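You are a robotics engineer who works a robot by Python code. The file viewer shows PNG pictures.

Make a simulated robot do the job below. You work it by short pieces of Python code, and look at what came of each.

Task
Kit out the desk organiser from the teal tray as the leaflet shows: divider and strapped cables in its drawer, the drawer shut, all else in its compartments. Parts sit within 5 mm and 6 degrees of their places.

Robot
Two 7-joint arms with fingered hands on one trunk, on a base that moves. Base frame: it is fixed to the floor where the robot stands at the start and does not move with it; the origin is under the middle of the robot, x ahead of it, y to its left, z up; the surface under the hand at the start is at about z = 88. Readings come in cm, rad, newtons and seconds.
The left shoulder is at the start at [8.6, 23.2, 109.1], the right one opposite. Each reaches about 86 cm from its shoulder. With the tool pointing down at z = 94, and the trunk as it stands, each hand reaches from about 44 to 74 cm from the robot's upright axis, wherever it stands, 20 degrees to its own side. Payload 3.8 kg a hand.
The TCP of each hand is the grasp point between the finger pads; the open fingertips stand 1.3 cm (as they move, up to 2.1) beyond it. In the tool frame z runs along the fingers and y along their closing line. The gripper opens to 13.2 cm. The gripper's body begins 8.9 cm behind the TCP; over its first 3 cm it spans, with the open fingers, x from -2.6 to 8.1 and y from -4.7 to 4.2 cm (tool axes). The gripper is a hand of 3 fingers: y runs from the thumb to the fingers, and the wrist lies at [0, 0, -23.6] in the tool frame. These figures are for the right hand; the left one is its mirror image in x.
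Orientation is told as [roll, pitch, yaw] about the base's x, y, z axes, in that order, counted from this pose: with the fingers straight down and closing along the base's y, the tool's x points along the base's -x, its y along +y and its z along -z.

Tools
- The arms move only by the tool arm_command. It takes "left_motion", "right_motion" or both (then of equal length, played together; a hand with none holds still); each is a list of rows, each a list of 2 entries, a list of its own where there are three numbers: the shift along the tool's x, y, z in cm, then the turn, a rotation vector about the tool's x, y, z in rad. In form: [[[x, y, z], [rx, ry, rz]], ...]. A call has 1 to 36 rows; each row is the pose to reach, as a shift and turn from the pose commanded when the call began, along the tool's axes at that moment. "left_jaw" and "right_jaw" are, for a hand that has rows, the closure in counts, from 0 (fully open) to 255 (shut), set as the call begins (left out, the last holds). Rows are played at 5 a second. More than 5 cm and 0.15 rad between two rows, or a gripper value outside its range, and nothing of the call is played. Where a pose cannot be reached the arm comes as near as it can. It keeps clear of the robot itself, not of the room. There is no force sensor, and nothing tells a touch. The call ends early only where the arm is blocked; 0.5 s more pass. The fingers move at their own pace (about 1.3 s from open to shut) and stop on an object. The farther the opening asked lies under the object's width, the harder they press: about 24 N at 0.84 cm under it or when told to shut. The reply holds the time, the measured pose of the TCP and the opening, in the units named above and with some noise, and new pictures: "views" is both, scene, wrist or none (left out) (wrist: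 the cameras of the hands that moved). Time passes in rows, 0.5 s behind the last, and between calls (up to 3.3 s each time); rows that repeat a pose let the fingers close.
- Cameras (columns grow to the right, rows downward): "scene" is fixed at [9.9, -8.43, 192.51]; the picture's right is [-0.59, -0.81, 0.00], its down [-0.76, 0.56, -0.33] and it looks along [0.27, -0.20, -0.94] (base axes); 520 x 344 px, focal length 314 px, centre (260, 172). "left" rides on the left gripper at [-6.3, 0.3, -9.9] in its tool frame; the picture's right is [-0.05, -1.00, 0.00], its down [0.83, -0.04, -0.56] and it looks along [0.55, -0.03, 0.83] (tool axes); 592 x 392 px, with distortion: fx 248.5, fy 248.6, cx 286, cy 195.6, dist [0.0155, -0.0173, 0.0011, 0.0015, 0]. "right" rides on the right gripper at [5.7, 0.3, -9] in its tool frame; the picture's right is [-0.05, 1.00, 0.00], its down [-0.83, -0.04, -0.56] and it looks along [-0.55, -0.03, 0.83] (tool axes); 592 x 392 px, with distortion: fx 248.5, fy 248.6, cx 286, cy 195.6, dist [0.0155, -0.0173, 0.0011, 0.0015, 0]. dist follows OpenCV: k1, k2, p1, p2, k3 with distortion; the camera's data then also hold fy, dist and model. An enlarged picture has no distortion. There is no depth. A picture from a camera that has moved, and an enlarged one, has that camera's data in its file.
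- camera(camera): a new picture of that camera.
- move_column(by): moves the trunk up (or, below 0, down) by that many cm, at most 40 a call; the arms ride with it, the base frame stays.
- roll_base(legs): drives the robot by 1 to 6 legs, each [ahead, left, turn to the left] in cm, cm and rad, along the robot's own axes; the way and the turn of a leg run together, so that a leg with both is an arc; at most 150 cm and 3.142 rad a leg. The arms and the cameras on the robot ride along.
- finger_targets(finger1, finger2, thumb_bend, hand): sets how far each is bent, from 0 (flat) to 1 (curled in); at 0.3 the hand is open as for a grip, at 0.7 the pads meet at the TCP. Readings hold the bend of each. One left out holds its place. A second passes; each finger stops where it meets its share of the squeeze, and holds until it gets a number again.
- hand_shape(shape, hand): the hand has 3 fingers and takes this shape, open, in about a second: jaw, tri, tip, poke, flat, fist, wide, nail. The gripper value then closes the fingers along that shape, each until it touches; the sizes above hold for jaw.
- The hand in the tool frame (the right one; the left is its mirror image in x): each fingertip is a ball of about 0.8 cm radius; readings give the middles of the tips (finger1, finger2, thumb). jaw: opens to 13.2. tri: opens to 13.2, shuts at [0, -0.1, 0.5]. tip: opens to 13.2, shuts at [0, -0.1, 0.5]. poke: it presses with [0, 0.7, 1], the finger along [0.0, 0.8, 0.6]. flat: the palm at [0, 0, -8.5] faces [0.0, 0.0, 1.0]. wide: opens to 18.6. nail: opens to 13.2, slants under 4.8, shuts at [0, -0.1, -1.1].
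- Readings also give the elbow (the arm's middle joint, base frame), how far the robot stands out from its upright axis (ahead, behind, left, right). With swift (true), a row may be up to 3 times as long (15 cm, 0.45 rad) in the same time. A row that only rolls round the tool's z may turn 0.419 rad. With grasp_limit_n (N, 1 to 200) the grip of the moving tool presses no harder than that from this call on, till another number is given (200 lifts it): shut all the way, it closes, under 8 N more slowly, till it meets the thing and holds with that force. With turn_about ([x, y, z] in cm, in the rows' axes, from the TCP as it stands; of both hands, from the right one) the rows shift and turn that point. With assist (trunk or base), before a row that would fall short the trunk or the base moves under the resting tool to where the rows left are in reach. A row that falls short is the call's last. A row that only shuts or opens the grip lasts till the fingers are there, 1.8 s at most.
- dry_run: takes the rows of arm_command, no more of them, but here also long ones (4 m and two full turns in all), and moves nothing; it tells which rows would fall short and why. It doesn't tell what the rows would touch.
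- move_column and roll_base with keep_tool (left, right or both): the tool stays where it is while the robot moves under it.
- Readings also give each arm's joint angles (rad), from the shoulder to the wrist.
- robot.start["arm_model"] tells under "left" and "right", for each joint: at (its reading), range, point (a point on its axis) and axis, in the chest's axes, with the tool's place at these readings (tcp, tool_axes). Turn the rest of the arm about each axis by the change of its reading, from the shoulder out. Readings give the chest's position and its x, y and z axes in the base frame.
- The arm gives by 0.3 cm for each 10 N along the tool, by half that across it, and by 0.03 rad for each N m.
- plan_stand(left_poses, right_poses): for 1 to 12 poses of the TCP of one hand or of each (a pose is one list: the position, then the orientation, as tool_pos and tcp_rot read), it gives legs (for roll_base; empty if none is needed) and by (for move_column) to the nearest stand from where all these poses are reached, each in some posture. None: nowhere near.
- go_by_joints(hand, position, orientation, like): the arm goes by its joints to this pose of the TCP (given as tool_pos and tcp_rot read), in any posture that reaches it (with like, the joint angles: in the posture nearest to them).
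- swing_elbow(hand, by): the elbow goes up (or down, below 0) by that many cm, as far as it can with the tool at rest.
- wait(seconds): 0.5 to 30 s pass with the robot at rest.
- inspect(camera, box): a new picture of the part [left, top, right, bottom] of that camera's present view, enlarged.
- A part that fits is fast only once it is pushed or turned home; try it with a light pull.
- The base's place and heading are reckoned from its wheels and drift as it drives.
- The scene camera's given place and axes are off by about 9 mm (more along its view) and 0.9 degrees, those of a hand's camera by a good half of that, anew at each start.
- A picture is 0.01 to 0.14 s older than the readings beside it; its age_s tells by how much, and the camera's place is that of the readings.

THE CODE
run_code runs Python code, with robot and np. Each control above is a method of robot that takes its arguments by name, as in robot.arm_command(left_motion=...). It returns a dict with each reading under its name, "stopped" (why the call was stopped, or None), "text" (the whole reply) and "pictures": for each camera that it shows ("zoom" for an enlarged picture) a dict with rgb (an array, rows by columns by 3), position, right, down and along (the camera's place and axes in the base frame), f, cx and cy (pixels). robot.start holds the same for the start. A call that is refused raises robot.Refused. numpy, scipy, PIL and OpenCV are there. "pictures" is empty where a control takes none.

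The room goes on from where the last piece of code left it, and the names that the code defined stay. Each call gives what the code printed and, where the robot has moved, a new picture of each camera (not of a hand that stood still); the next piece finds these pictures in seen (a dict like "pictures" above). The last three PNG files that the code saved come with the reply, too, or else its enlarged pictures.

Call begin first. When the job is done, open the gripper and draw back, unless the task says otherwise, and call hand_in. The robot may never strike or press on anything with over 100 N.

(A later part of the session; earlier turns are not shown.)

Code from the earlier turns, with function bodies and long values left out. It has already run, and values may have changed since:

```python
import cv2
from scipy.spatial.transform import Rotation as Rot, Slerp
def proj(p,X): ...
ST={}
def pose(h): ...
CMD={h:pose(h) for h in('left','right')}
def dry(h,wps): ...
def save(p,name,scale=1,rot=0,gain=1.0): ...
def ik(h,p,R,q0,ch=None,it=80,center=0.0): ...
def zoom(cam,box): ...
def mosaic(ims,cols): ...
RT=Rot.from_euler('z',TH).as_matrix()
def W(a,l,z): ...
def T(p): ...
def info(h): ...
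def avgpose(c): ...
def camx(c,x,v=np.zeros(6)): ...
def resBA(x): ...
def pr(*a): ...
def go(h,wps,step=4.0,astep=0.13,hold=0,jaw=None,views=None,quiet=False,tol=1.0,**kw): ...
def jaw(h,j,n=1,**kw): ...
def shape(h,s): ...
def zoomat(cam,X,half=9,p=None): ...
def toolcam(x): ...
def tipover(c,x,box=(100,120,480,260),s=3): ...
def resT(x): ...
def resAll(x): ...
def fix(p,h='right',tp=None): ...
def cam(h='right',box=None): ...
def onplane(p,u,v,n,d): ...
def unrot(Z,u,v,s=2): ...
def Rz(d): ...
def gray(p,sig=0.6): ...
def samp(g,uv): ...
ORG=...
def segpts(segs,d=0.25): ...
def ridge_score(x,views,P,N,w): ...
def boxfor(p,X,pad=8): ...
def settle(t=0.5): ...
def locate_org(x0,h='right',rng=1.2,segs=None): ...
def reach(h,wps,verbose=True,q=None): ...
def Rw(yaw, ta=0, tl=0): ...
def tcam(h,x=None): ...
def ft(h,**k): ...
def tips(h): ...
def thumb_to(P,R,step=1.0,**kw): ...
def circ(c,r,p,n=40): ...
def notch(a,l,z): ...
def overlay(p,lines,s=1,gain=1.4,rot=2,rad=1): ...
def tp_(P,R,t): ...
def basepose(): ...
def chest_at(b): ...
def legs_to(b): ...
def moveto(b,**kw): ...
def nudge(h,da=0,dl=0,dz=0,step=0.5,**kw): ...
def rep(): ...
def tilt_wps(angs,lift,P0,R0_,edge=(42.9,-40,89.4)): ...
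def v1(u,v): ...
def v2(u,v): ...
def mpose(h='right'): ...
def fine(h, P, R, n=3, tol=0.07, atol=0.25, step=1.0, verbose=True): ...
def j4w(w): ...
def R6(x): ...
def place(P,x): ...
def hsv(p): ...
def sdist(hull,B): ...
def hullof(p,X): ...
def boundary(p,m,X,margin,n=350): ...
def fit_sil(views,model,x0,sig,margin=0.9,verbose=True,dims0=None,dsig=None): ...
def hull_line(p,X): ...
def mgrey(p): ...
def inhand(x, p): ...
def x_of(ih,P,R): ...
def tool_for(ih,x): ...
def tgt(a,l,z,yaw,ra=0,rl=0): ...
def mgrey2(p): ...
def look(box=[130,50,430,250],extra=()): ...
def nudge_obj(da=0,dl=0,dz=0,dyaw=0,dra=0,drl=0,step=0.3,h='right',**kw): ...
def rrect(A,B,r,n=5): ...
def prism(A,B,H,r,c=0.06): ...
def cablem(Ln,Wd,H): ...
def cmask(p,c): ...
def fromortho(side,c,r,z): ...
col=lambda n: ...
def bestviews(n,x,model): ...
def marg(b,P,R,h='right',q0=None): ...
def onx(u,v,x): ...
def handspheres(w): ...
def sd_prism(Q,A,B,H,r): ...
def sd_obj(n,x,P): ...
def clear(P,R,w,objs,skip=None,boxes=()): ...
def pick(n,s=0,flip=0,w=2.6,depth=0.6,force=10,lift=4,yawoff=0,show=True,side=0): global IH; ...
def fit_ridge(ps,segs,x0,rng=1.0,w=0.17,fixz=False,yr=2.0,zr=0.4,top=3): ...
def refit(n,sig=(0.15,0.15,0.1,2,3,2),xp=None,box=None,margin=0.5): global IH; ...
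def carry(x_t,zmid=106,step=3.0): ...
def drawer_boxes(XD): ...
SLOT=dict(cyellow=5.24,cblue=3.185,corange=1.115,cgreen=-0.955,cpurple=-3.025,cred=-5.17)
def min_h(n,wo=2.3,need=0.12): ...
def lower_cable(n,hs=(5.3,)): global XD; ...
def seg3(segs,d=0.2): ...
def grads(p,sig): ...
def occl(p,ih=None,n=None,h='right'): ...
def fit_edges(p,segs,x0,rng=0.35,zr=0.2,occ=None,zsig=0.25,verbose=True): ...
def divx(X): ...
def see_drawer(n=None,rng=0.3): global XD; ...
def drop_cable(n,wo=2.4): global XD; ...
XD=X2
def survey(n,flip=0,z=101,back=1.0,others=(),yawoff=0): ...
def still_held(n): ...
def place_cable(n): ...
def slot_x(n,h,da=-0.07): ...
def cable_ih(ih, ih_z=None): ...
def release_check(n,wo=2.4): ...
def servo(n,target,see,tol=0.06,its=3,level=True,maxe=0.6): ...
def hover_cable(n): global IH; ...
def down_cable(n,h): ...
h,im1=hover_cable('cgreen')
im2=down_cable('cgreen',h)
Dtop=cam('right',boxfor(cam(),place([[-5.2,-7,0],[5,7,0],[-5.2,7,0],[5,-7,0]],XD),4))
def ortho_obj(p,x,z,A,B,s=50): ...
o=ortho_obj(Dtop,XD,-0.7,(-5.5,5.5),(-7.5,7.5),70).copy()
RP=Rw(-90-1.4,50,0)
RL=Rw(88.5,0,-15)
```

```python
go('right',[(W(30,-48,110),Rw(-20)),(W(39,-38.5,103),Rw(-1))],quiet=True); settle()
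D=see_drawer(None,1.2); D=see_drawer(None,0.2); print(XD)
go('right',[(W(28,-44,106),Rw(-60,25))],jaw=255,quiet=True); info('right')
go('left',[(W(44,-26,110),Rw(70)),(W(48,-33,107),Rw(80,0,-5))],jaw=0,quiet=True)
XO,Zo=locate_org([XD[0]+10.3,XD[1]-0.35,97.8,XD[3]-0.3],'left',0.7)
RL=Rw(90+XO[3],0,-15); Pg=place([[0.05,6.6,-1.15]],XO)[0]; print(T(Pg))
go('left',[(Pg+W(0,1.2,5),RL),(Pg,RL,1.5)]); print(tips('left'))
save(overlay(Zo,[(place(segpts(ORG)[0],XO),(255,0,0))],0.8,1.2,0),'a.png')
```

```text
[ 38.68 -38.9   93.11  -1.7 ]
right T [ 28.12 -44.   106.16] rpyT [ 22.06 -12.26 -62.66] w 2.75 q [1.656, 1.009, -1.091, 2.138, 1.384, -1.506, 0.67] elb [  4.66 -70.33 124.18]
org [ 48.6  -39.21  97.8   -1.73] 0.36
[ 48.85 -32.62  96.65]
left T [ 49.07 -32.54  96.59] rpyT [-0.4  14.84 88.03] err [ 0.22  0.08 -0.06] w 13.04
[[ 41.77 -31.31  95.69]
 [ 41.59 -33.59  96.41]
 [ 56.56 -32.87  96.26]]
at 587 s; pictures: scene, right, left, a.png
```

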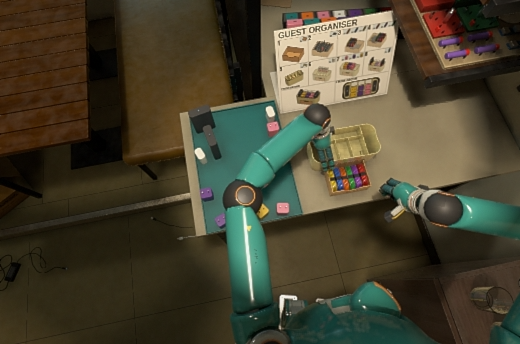

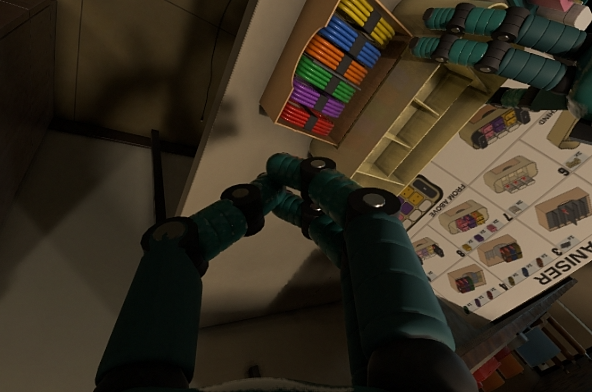

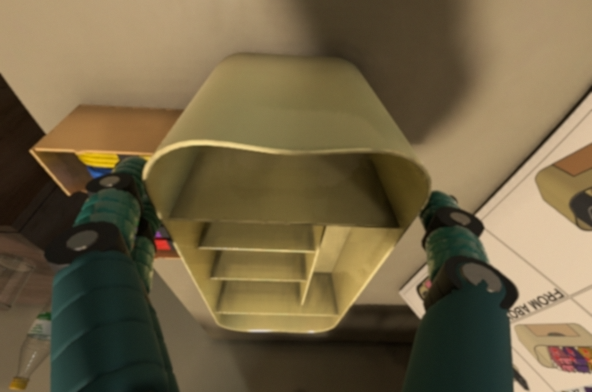

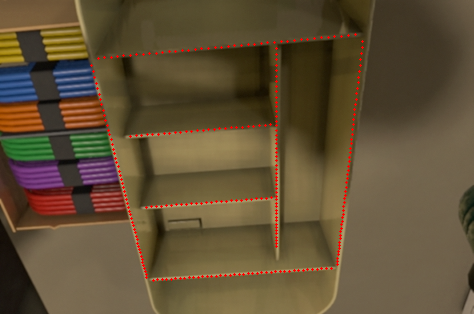

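```python
nudge('left',-0.3,0,0.1,quiet=True); jaw('left',100,6,grasp_limit_n=24,quiet=True); print(tips('left'))
RP=Rw(-90+XD[3],50,0); FT=np.array(ST['right_fingertips'])[:2].mean(0); print(FT)
def push_to(d,z=91.3,step=0.5,dl=0):   # d: ball centre ahead of the drawer's first centre
    P=place([[d,dl,0]],XD0)[0]; P[2]=z; return go('right',[(P-RP@FT,RP)],step=step,quiet=True)
XD0=XD.copy()
dry('right',[(W(30,-39,97),RP),(W(31,-39,91.3),RP),(W(42,-39,91.3),RP)]);
push_to(-8,97,3); info('right'); push_to(-7,91.3,1.5); info('right'); print(tips('right'))
ims=[]
for d in(-5.8,-5.0,-4.2):
    push_to(d,step=0.3); settle(); print(d,tips('right')[:2].mean(0),T(pose('right')[0]-CMD['right'][0]),T(pose('left')[0])); ims.append(zoomat('scene',W(41,-39,92),8)['rgb'])
save(mosaic(ims,3),'a.png',1,0,1.4)
```

```text
[[ 42.91 -31.28  95.86]
 [ 42.91 -33.69  96.41]
 [ 54.89 -32.93  96.04]]
[-0.02  0.12  0.47]
every row is in reach
right fingertips at the last pose, as now bent (base frame): [[22.6, -52.2, 91.2], [21.4, -54.3, 91.2], [21.6, -53.0, 90.8]]
right T [ 30.31 -38.69  97.31] rpyT [ 50.08   1.49 -91.48] w 0.0 q [1.351, 0.791, -1.258, 2.332, 0.471, -1.525, 1.529] elb [  6.95 -67.75 112.51]
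right T [ 31.22 -38.59  91.57] rpyT [ 50.08   1.43 -91.37] w 0.0 q [1.255, 0.752, -1.353, 2.236, 0.314, -1.435, 1.538] elb [  5.91 -67.21 108.82]
[[ 31.75 -37.42  91.4 ]
 [ 31.58 -39.81  91.31]
 [ 31.11 -38.58  90.99]]
-5.8 [ 32.98 -38.8   91.37] [ 0.09 -0.07  0.07] [ 48.78 -32.54  96.58]
-5.0 [ 33.5  -38.76  91.33] [-0.18 -0.03  0.03] [ 48.88 -32.51  96.86]
-4.2 [ 34.03 -38.75  91.49] [-0.34  0.    0.19] [ 49.05 -32.57  96.85]
at 597 s; pictures: scene, right, left, a.png
```

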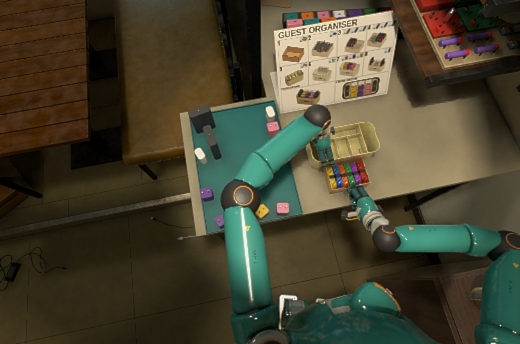

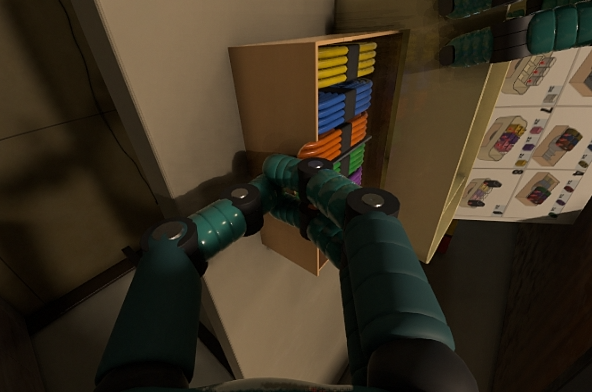

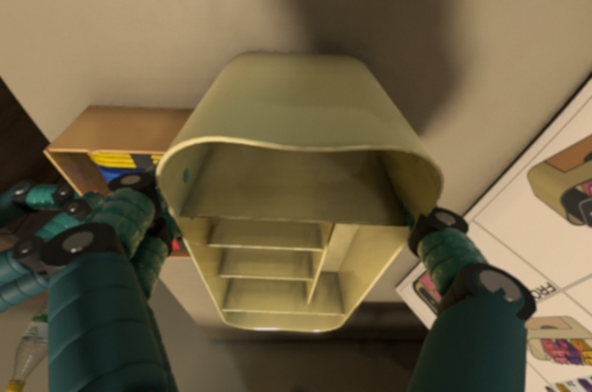

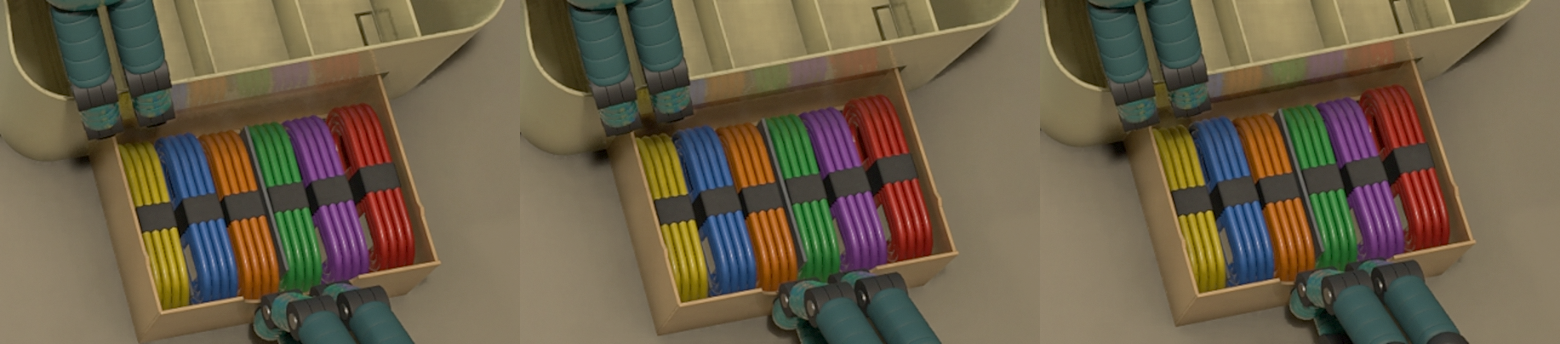

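```python
push_to(-6.5,step=0.8); push_to(-8,100,2.5)
go('right',[(W(36,-47,101),Rw(20,10,15))],jaw=j4w(12),hold=2,quiet=True); settle(); info('right')
p=cam(); ims=[]
for X in [(44,-46,88.8),(44,-45.8,93.2)]:
    u,v=proj(p,W(*X))[0]; ims.append(np.rot90(zoom('right',[u-36,v-24,u+36,v+24])['rgb'][:392],2))
pl=cam('left'); u,v=proj(pl,W(43.2,-32.6,88.8))[0]; ims.append(zoom('left',[u-45,v-30,u+45,v+30])['rgb'][:392])
ims.append(cv2.resize(zoomat('scene',W(44,-32.8,91),3.5)['rgb'],(592,392)))
save(mosaic(ims,2),'a.png',1,0,1.7)
```

```text
right T [ 35.99 -47.01 101.  ] rpyT [ 11.29 -14.44  18.58] w 12.0 q [1.695, 0.934, -1.337, 1.531, 1.829, -1.25, -1.299] elb [  6.46 -68.76 123.76]
at 603 s; pictures: scene, right, a.png
```

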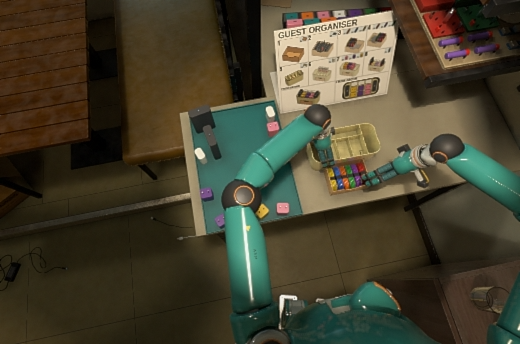

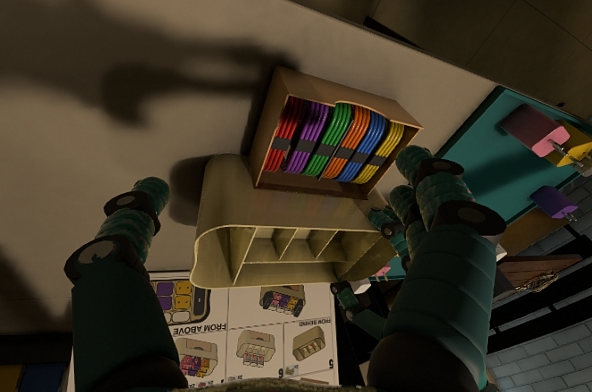

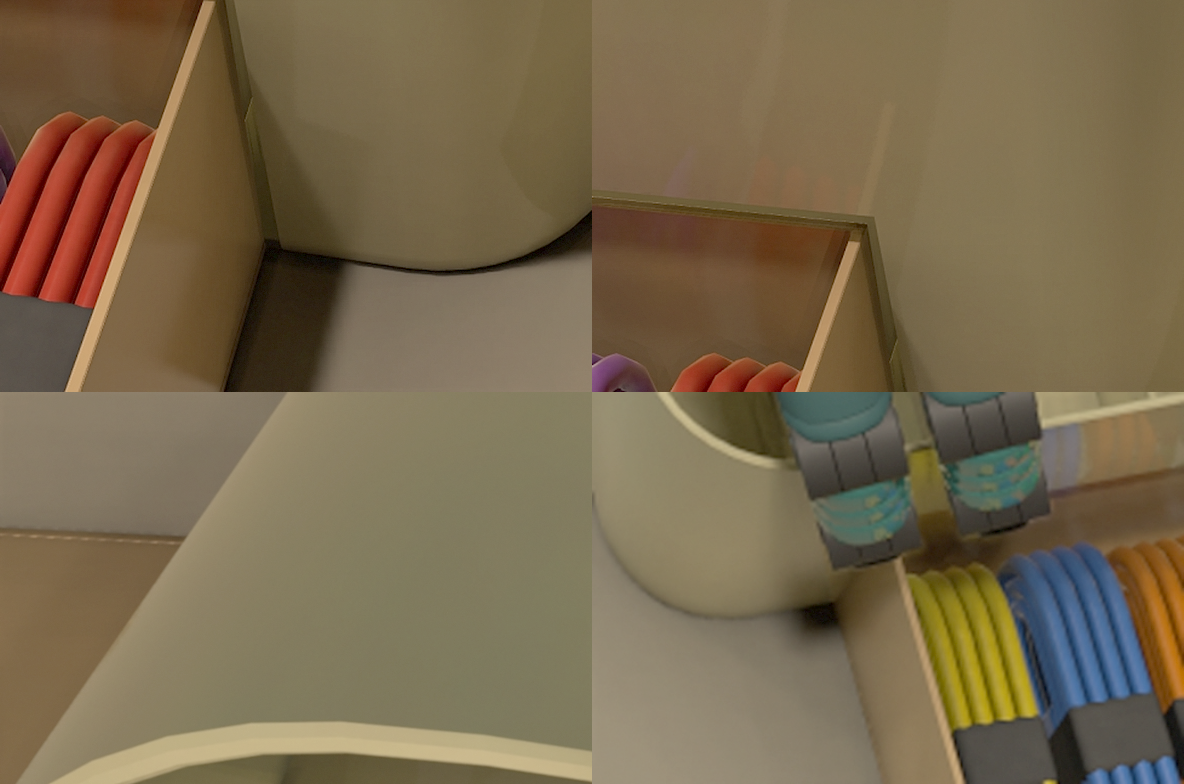

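```python
go('right',[(W(37.5,-40,104),Rw(0,8,0))],quiet=True); settle(); info('right')
D=see_drawer(None,1.0); D=see_drawer(None,0.2); print('drawer',XD)
p=cam(); Zl=cam('right',boxfor(p,[W(44,-31,95),W(44,-47,95),W(44,-31,88),W(44,-47,88)],8))
save(Zl,'a.png',2,2,1.6)
```

```text
right T [ 37.45 -40.13 103.88] rpyT [ 0.06 -8.14 -0.15] w 12.0 q [1.925, 0.661, -1.454, 1.412, 1.758, -1.421, -0.737] elb [ 11.63 -59.86 128.16]
drawer [ 39.01 -38.99  93.2   -1.04]
at 605 s; pictures: scene, right, a.png
```

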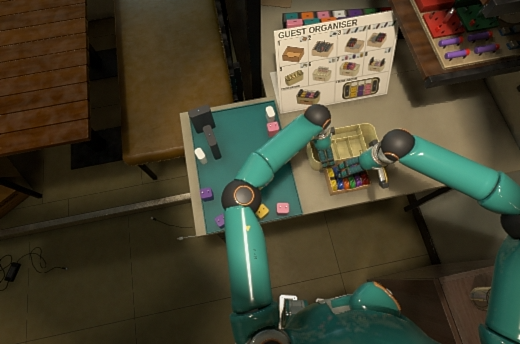

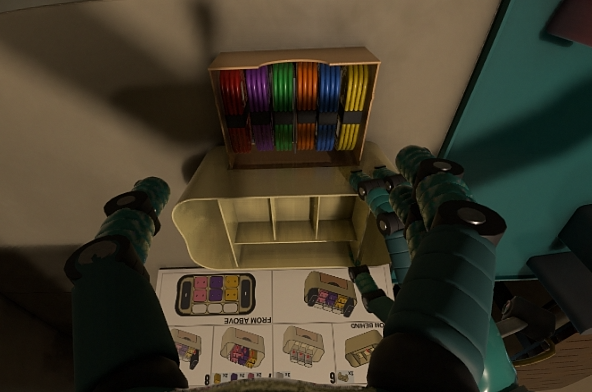

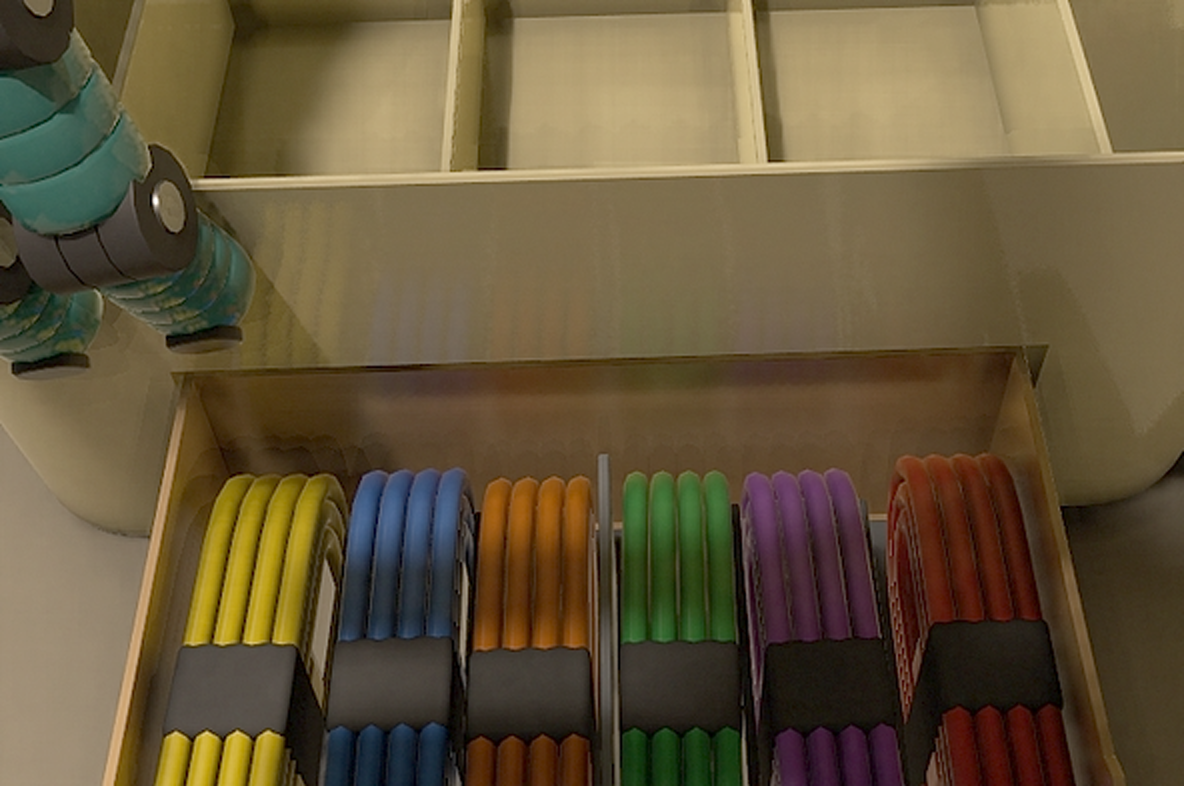

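```python
def hs_world(h,P,R,w):
    S=handspheres(w).copy()
    if h=='left': S[:,0]*=-1
    return P+S[:,:3]@R.T,S[:,3]
CLs,rl=hs_world('left',*pose('left'),10.5)
for ta in(10,15,20,25):
    s_=''
    for da in(-1,-0.5,0,0.5):
        R=Rw(XD[3],ta,0); P=place([[da,0,-0.6]],XD)[0]; out=[]
        for adv in(0,1.3):
            C,rr=hs_world('right',P+W(adv,0,0),R,13.1); out.append((np.linalg.norm(C[:,None]-CLs[None],axis=2)-rr[:,None]-rl[None]).min())
        s_+=' da%.1f: %.2f %.2f'%(da,*out)
    print(ta,s_)
nudge('right',-3,0,0,step=2,quiet=True)
shape('right','wide'); jaw('right',45,5); print(ST['right_fingertips'])
save(np.zeros((8,8,3),np.uint8),'a.png')
```

```text
10  da-1.0: 2.16 0.88 da-0.5: 1.67 0.39 da0.0: 1.18 -0.10 da0.5: 0.69 -0.60
15  da-1.0: 2.47 1.27 da-0.5: 2.00 0.81 da0.0: 1.55 0.32 da0.5: 1.10 -0.18
20  da-1.0: 2.64 1.43 da-0.5: 2.17 0.98 da0.0: 1.70 0.57 da0.5: 1.25 0.15
25  da-1.0: 2.77 1.59 da-0.5: 2.31 1.14 da0.0: 1.86 0.71 da0.5: 1.42 0.30
right T [ 34.48 -40.12 104.03] rpyT [ 0.06 -8.02 -0.15] err [-0.02 -0.12  0.03] w 15.66
[[1.13, 8.47, -0.06], [-1.24, 8.35, -0.04], [0.01, -8.53, -0.33]]
at 609 s; pictures: scene, right, a.png
```

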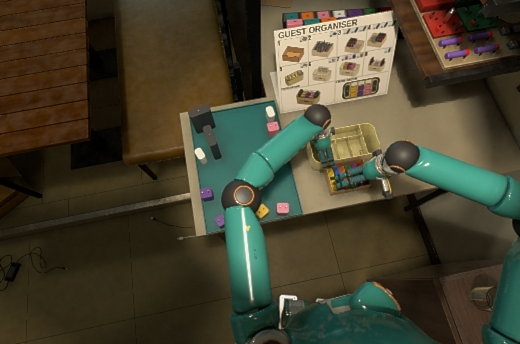

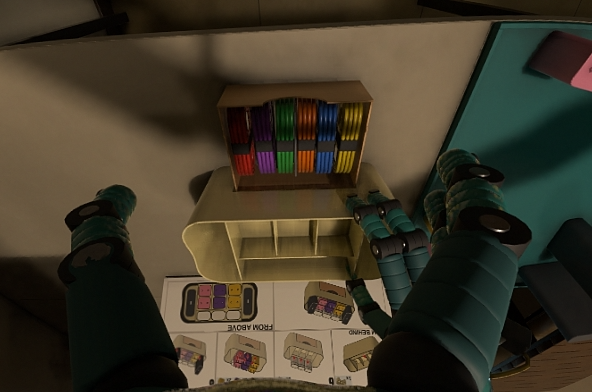

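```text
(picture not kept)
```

```python
nudge('left',0,0,-0.2,quiet=True)
R=Rw(XD[3],15,0); P=place([[-0.7,0,-0.7]],XD)[0]
go('right',[(P-R[:,2]*8+W(-1,0,0),R),(P-R[:,2]*3,R,1.5)],quiet=True); fine('right',P-R[:,2]*2.5,R)
pc,Rc=CMD['right']; go('right',[(pc+R[:,2]*2.5,Rc)],step=0.8,quiet=True); settle(); print(tips('right'))
jaw('right',100,7,grasp_limit_n=14); print(tips('right'))
ims=[]
def peek():
    settle(); D=see_drawer(None,0.3); print('drawer',XD,'R err',T(pose('right')[0]-CMD['right'][0]),'L',T(pose('left')[0])); ims.append(zoomat('scene',W(42,-39,92),8)['rgb'])
peek()
def about(h,E,rv,d=(0,0,0),step=0.3):
    P,R=CMD[h]; D=RT@Rot.from_rotvec(np.radians(rv)).as_matrix()@RT.T; return go(h,[(E+W(*d)+D@(P-E),D@R)],step=step,astep=0.02,quiet=True)
about('right',place([[-4.8,0,-4.85]],XD)[0],[0,-1.5,0],(-0.15,-0.05,0.2)); peek()
for i in range(2): nudge('right',0.55,-0.01,0,step=0.2,quiet=True); peek()
save(mosaic(ims,2),'a.png',1.2,0,1.4)
```

```text
fine [ 37.63 -39.07  94.92] res [ 0.03  0.1  -0.01] [0.01 0.14 0.06] it 2
[[ 37.38 -30.5   92.19]
 [ 39.67 -30.66  92.78]
 [ 38.07 -47.51  92.65]]
right T [ 38.33 -38.92  92.39] rpyT [ -0.11 -14.67  -1.01] err [0.05 0.12 0.03] w 12.55
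[[ 37.41 -31.86  91.62]
 [ 39.76 -31.94  92.19]
 [ 38.32 -46.44  92.09]]
drawer [ 38.89 -39.16  93.14  -1.03] R err [0.04 0.12 0.03] L [ 48.75 -32.66  96.67]
drawer [ 38.65 -39.28  93.22  -1.23] R err [ 0.16  0.04 -0.02] L [ 48.75 -32.59  96.87]
drawer [ 38.84 -39.3   93.23  -1.08] R err [-0.05 -0.    0.06] L [ 48.77 -32.57  96.88]
drawer [ 39.23 -39.29  93.34  -0.93] R err [-0.12 -0.03  0.16] L [ 48.78 -32.63  96.78]
at 622 s; pictures: scene, right, a.png
```

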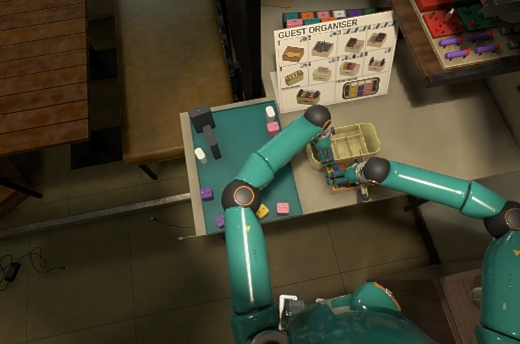

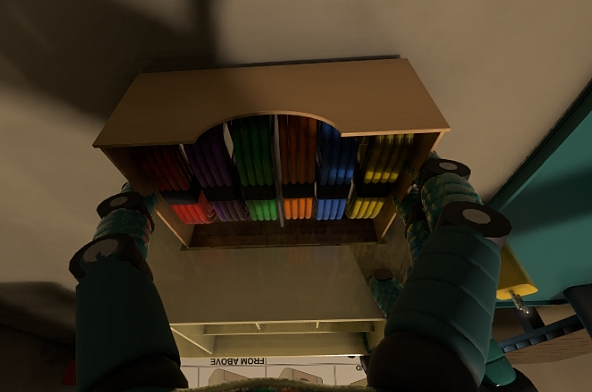

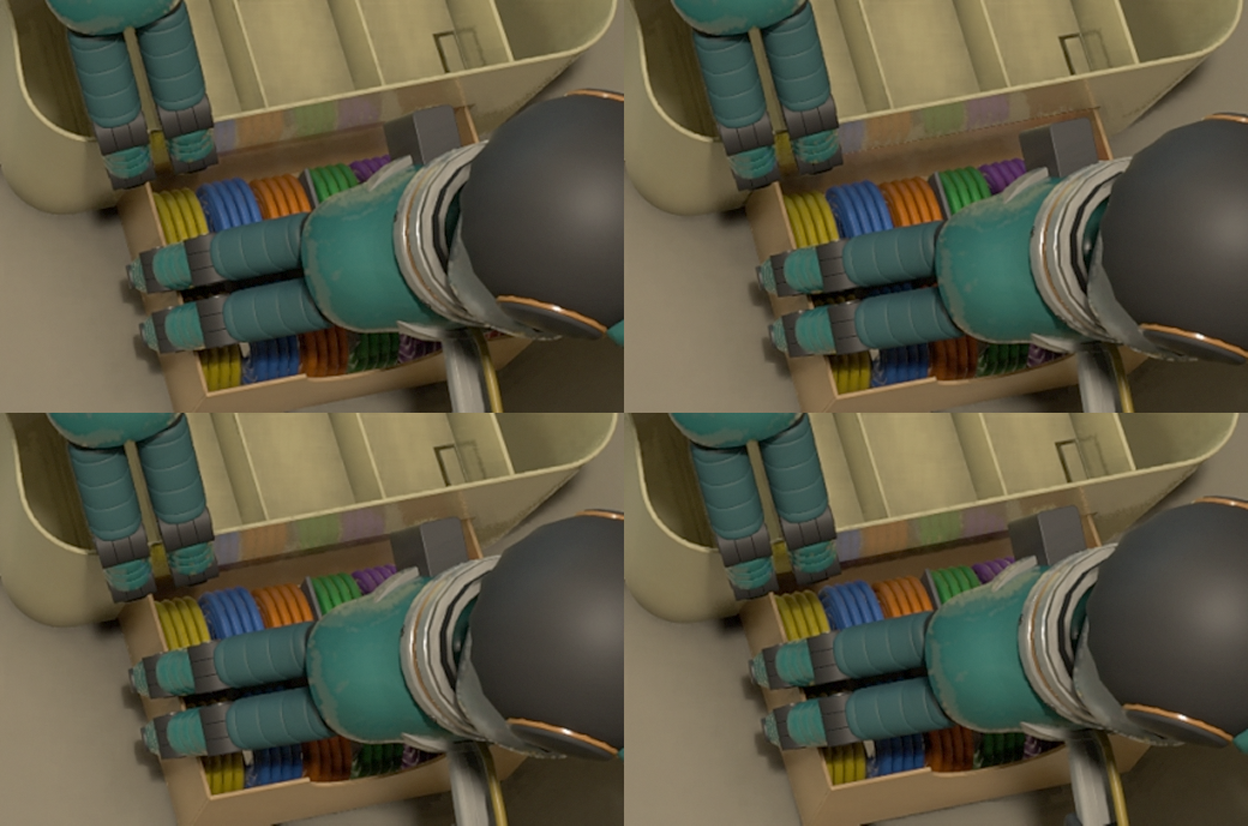

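```python
ims=[]
CLs,rl=hs_world('left',*pose('left'),10.5); C,rr=hs_world('right',*pose('right'),12.9); print((np.linalg.norm(C[:,None]-CLs[None],axis=2)-rr[:,None]-rl[None]).min())
nudge('right',0.7,-0.01,-0.05,step=0.2,quiet=True); peek()
save(np.hstack([cv2.resize(ims[0],(592,392)),np.rot90(cam('right',[140,150,440,300])['rgb'][:392],2)]),'a.png',1.2,0,1.6)
```

```text
1.5413006580736985
drawer [ 39.25 -39.32  93.4   -1.03] R err [-0.32 -0.01  0.37] L [ 48.88 -32.41  96.86]
at 624 s; pictures: scene, right, a.png
```

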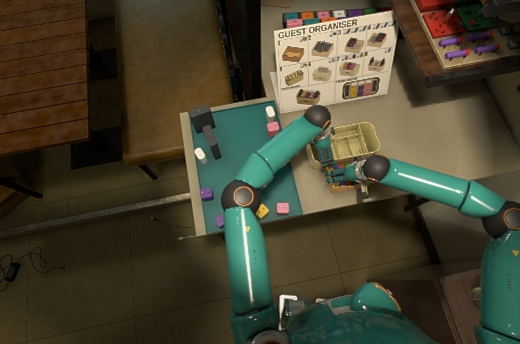

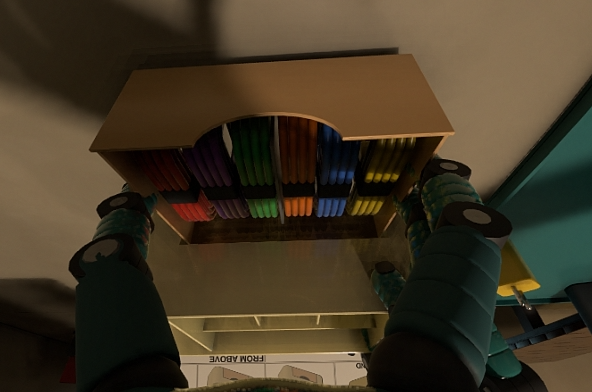

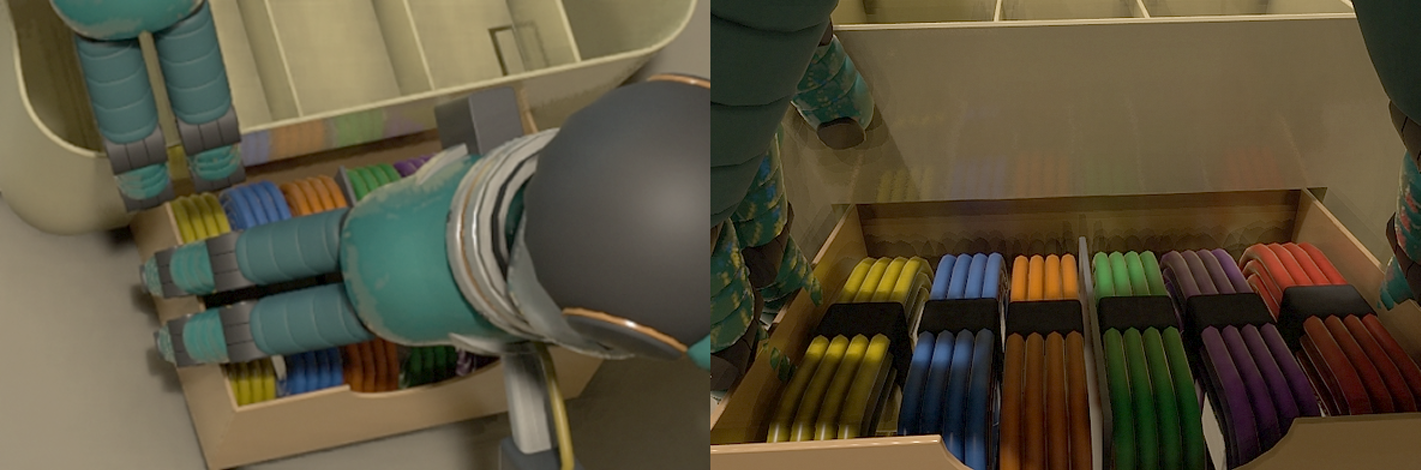

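```python
nudge('right',-0.6,0,-0.15,step=0.2,quiet=True); ims=[]; peek()
jaw('right',45,5,quiet=True)
pc,Rc=CMD['right']; go('right',[(pc-Rc[:,2]*5,Rc,1.5),(pc-Rc[:,2]*10+W(-1,0,0),Rc)],quiet=True)
shape('right','jaw'); jaw('right',j4w(9),1,quiet=True)
wps=[(W(33,-52,102),Rw(35,20,10)),(W(37.5,-54.5,92.5),Rw(50,18,22))]
reach('right',wps); go('right',wps,step=2.5); settle(); print(tips('right'),T(cam()['position']))
p=cam(); ims=[]
for X in [(43.7,-46,88.6),(43.7,-45.8,93.2)]:
    u,v=proj(p,W(*X))[0]; ims.append(np.rot90(zoom('right',[u-45,v-30,u+45,v+30])['rgb'][:392],2))
save(mosaic(ims,2),'a.png',1.4,0,2.0)
```

```text
drawer [ 39.27 -39.27  93.32  -0.49] R err [-0.26 -0.02  0.31] L [ 48.89 -32.42  96.85]
reach True margin 0.68 j4min 1.47 [ 1.27  0.98 -1.03  1.47  1.66 -1.14 -2.09] elb [  1.91 -72.38 113.67]
right T [ 37.58 -54.54  92.54] rpyT [  0.34 -28.48  49.75] err [ 0.08 -0.04  0.04] w 8.91
[[ 33.09 -51.87  91.6 ]
 [ 34.33 -50.14  92.73]
 [ 41.79 -57.83  92.16]] [ 29.73 -62.87  98.9 ]
at 635 s; pictures: scene, right, a.png
```

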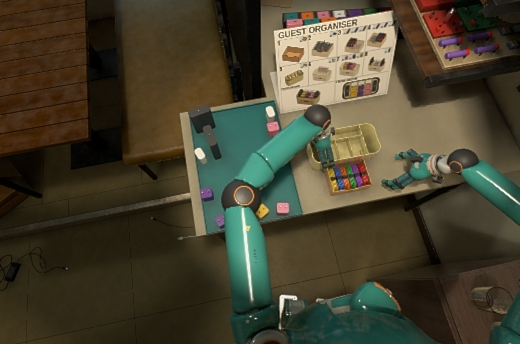

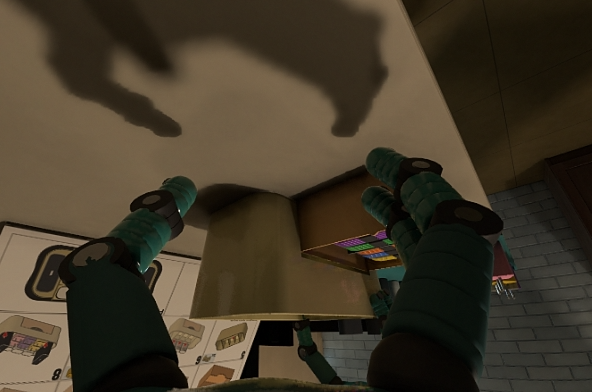

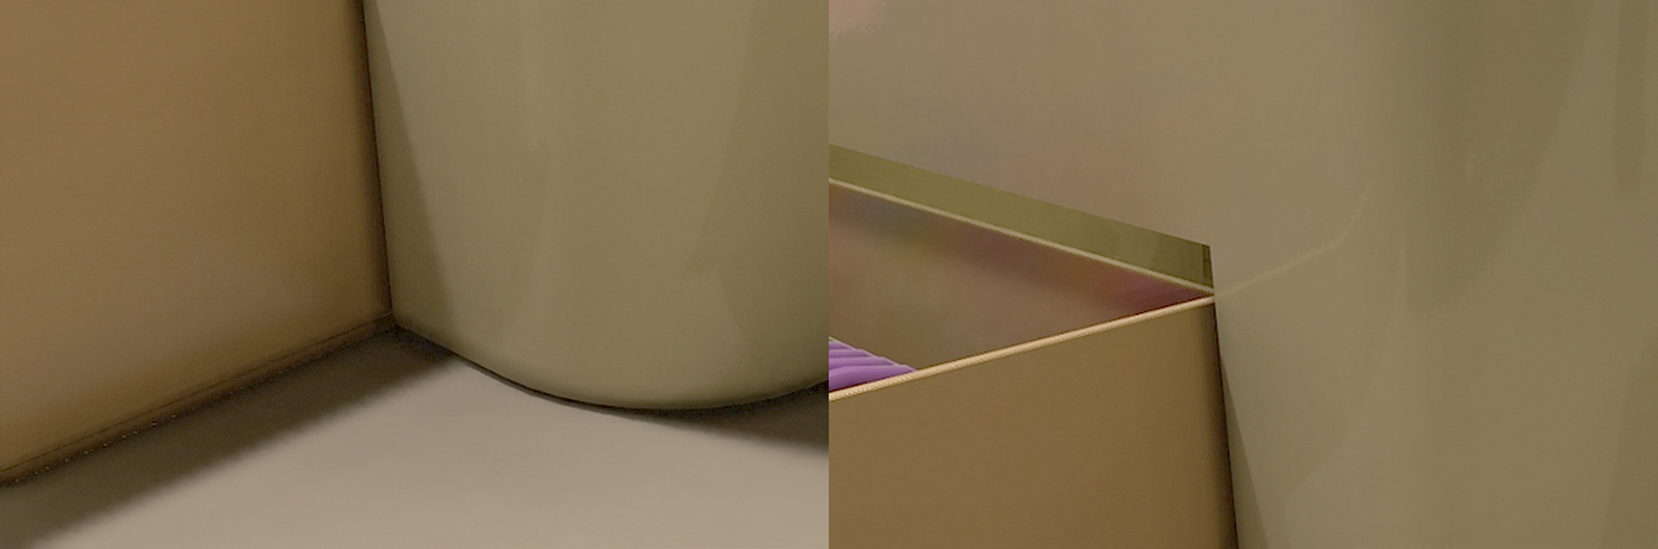

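```python
go('right',[(W(33,-52,102),Rw(35,20,10)),(W(35,-40,104),Rw(0,10,0))],quiet=True); settle()
D=see_drawer(None,0.6); print(XD); Z0=XD[2]
shape('right','wide'); jaw('right',45,5,quiet=True)
R=Rw(XD[3],15,0); P=place([[0.0,0,-0.8]],XD)[0]
go('right',[(P-R[:,2]*8+W(-1.5,0,0),R),(P-R[:,2]*3,R,1.5)],quiet=True); fine('right',P-R[:,2]*2.5,R)
pc,Rc=CMD['right']; go('right',[(pc+R[:,2]*2.5,Rc)],step=0.8,quiet=True)
jaw('right',110,7,grasp_limit_n=20,quiet=True); ims=[]; peek()
def wz(): return np.rot90(cam('right',[160,190,420,290])['rgb'][:392],2)
w0=wz(); z0=T(pose('right')[0])[2]
about('right',place([[0,0,-1]],XD)[0],[0,-0.8,0],(-0.1,0,0.55)); peek(); print('hand rose',T(pose('right')[0])[2]-z0)
save(np.hstack([w0,wz()]),'a.png',1.3,0,1.8)
```

```text
[ 38.76 -39.22  93.25  -0.96]
fine [ 38.06 -39.19  94.8 ] res [ 0.05 -0.03  0.07] [-0.04  0.01  0.04] it 2
drawer [ 38.62 -39.38  93.15  -0.24] R err [-0.04  0.04 -0.03] L [ 48.78 -32.56  96.76]
drawer [ 38.56 -39.29  93.42  -0.92] R err [-0.12  0.03 -0.04] L [ 48.78 -32.56  96.76]
hand rose 0.5400000000000063
at 649 s; pictures: scene, right, a.png
```

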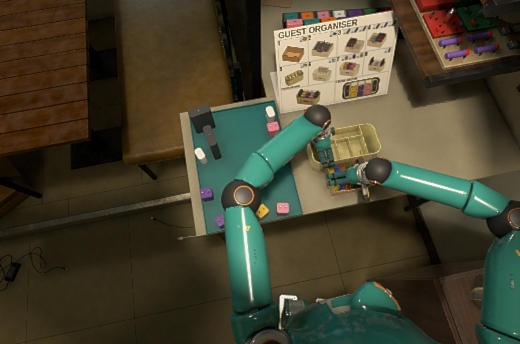

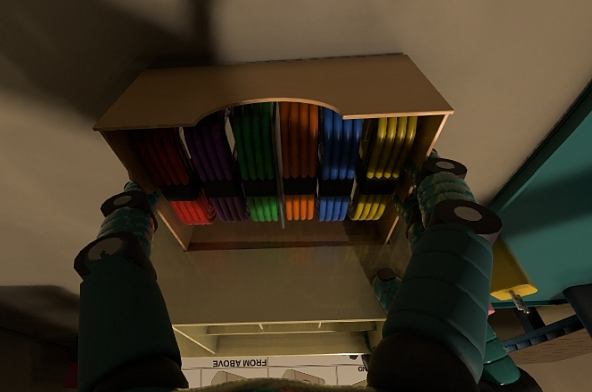

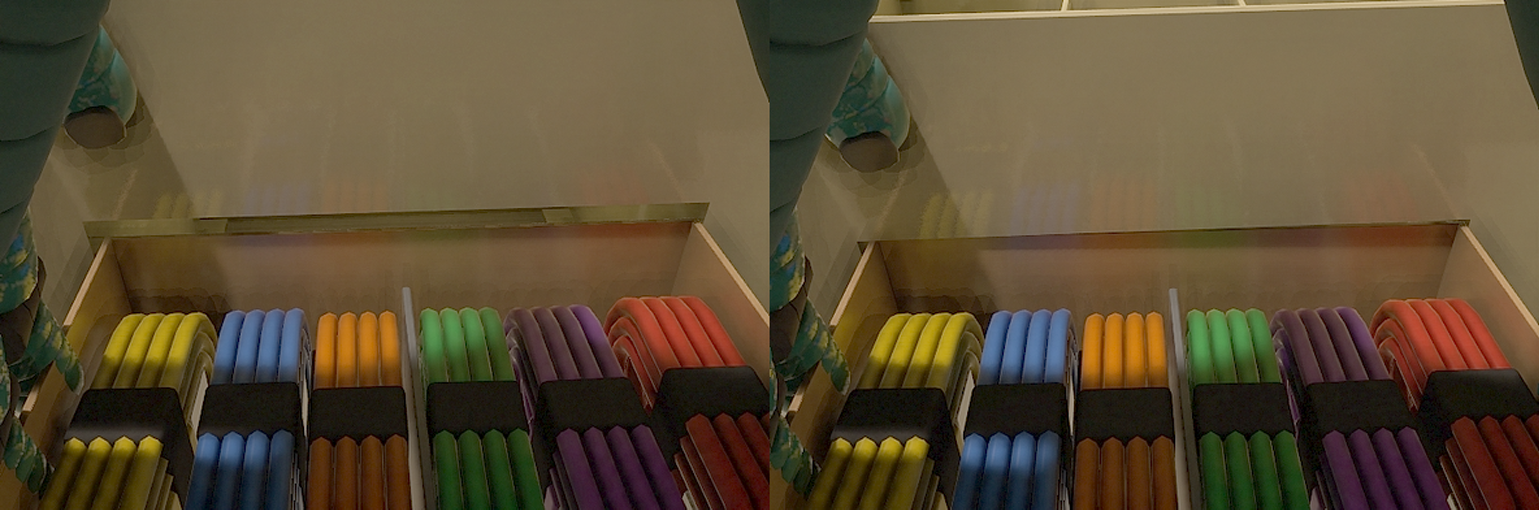

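```python
import inspect as _ins
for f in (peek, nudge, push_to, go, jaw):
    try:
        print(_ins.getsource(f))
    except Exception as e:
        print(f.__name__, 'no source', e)
print(XD, XO)
print(info('right'), info('left'))
pl=cam('left'); pr=cam('right'); ps=cam('scene')
save(pl['rgb'],'l.png',2); save(pr['rgb'],'r.png',2); save(ps['rgb'],'s.png',2)
```

```text
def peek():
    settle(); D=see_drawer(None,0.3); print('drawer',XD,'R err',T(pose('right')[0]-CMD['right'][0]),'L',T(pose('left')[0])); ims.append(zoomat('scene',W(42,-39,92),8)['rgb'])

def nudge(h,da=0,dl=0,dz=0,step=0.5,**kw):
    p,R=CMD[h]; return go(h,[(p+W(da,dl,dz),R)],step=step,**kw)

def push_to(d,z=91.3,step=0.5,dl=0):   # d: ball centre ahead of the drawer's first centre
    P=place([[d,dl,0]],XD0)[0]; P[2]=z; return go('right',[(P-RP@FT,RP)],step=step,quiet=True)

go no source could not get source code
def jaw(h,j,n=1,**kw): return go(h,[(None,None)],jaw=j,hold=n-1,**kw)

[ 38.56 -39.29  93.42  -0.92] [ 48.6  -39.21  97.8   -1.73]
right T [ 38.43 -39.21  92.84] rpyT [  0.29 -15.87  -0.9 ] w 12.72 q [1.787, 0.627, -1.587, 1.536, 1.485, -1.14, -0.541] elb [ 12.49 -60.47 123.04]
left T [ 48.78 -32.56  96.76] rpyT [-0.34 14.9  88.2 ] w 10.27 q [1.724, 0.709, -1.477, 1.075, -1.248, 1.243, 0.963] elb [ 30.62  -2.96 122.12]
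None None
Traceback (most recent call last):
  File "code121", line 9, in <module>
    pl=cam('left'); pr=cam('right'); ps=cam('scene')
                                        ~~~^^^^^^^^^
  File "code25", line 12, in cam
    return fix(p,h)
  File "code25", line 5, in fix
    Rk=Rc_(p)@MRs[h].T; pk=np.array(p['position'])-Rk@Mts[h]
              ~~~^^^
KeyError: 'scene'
at 649 s; pictures: none, as the robot has not moved
```

```python
pl=cam('left'); pr=cam('right'); z=zoomat('scene',W(44,-39,93),16)
save(pl['rgb'],'l.png',2); save(pr['rgb'],'r.png',2); save(z['rgb'],'s.png',2)
```

```text
at 649 s; pictures: l.png, r.png, s.png
```

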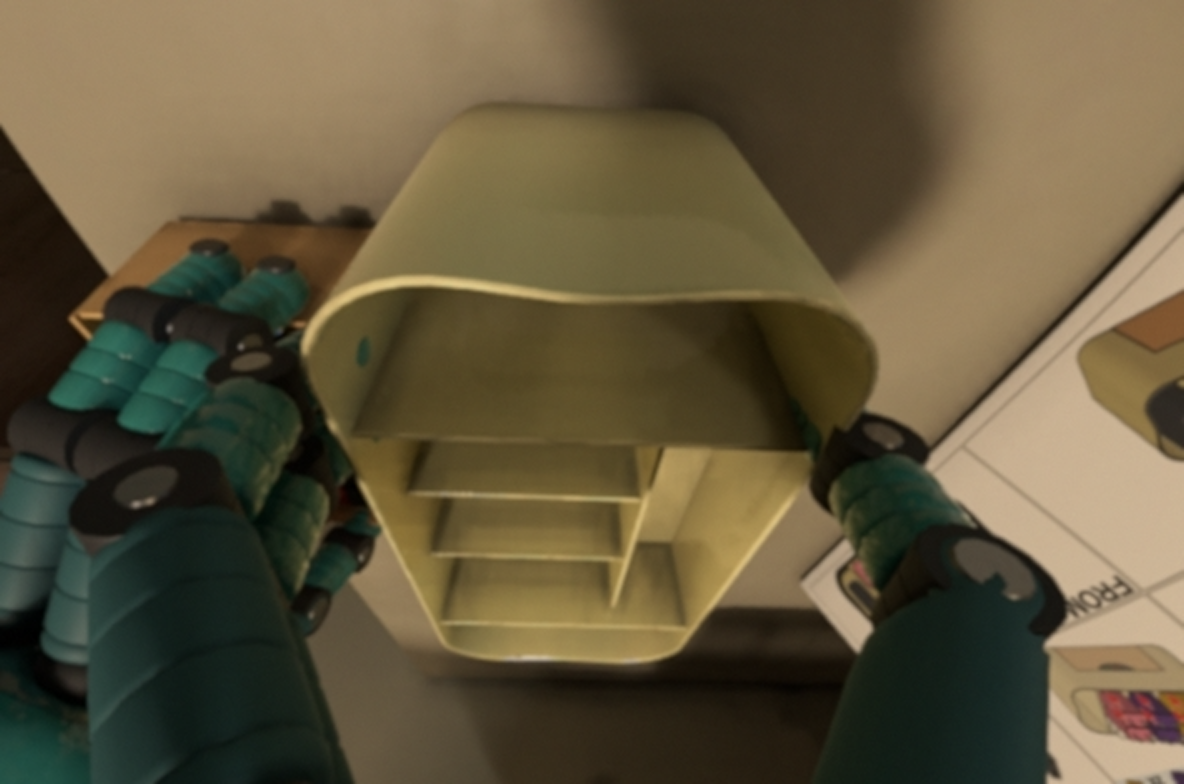

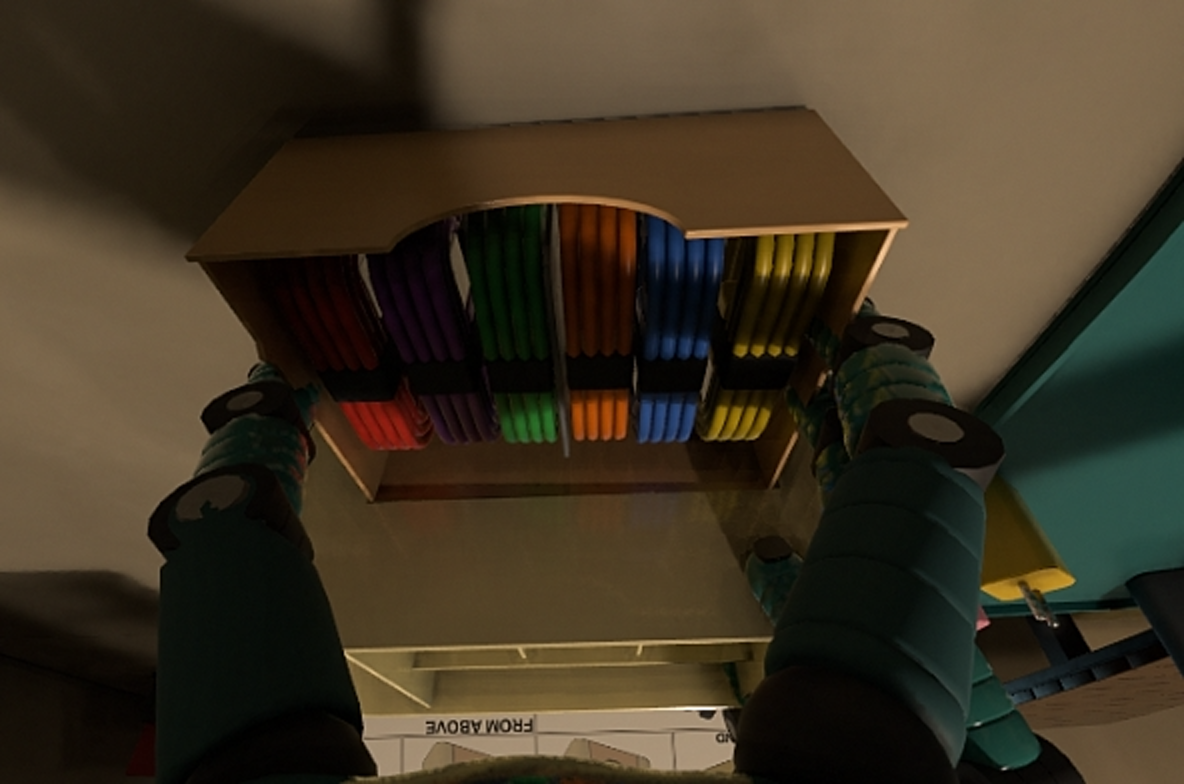

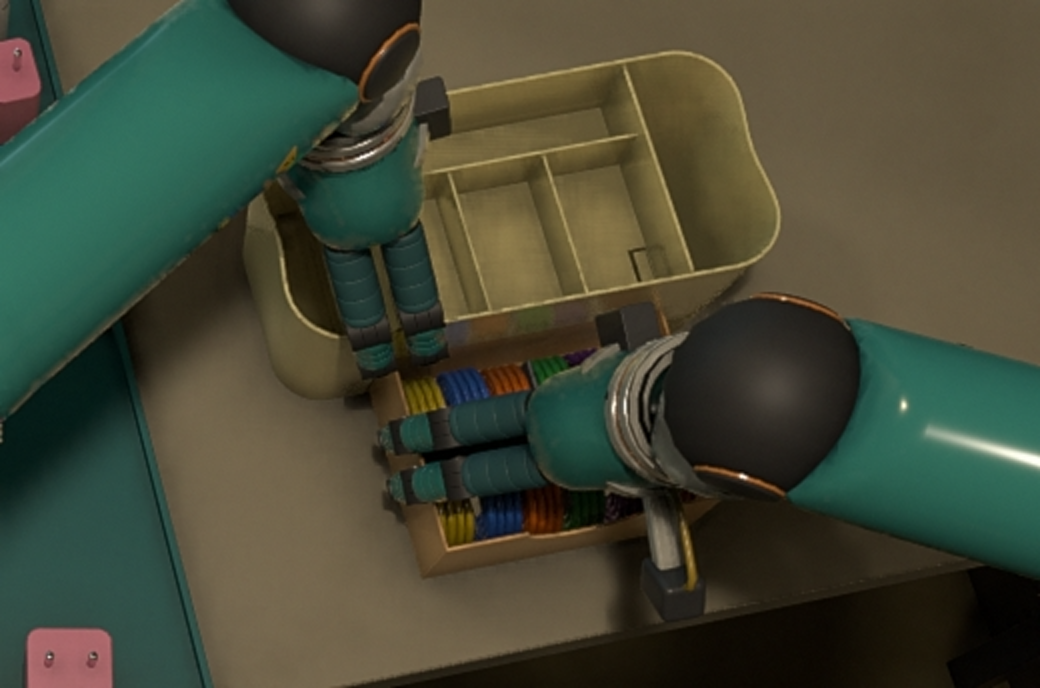

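```python
def rear():
    a=cam('right',[150,200,250,266])['rgb']; b=cam('right',[330,200,430,266])['rgb']
    return np.hstack([a,b])
r0=rear()
ims=[]
nudge('right',0.45,0,-0.03,step=0.15)
peek()
r1=rear()
save(np.vstack([r0,r1]),'a.png',1,gain=1.6); save(ims[-1],'b.png',1.5)
```

```text
right T [ 39.17 -39.16  92.83] rpyT [  0.29 -15.7   -0.95] err [ 0.17  0.08 -0.02] w 12.71
drawer [ 39.2  -39.32  93.47  -1.21] R err [ 0.17  0.08 -0.03] L [ 48.78 -32.56  96.75]
at 651 s; pictures: scene, right, a.png, b.png
```

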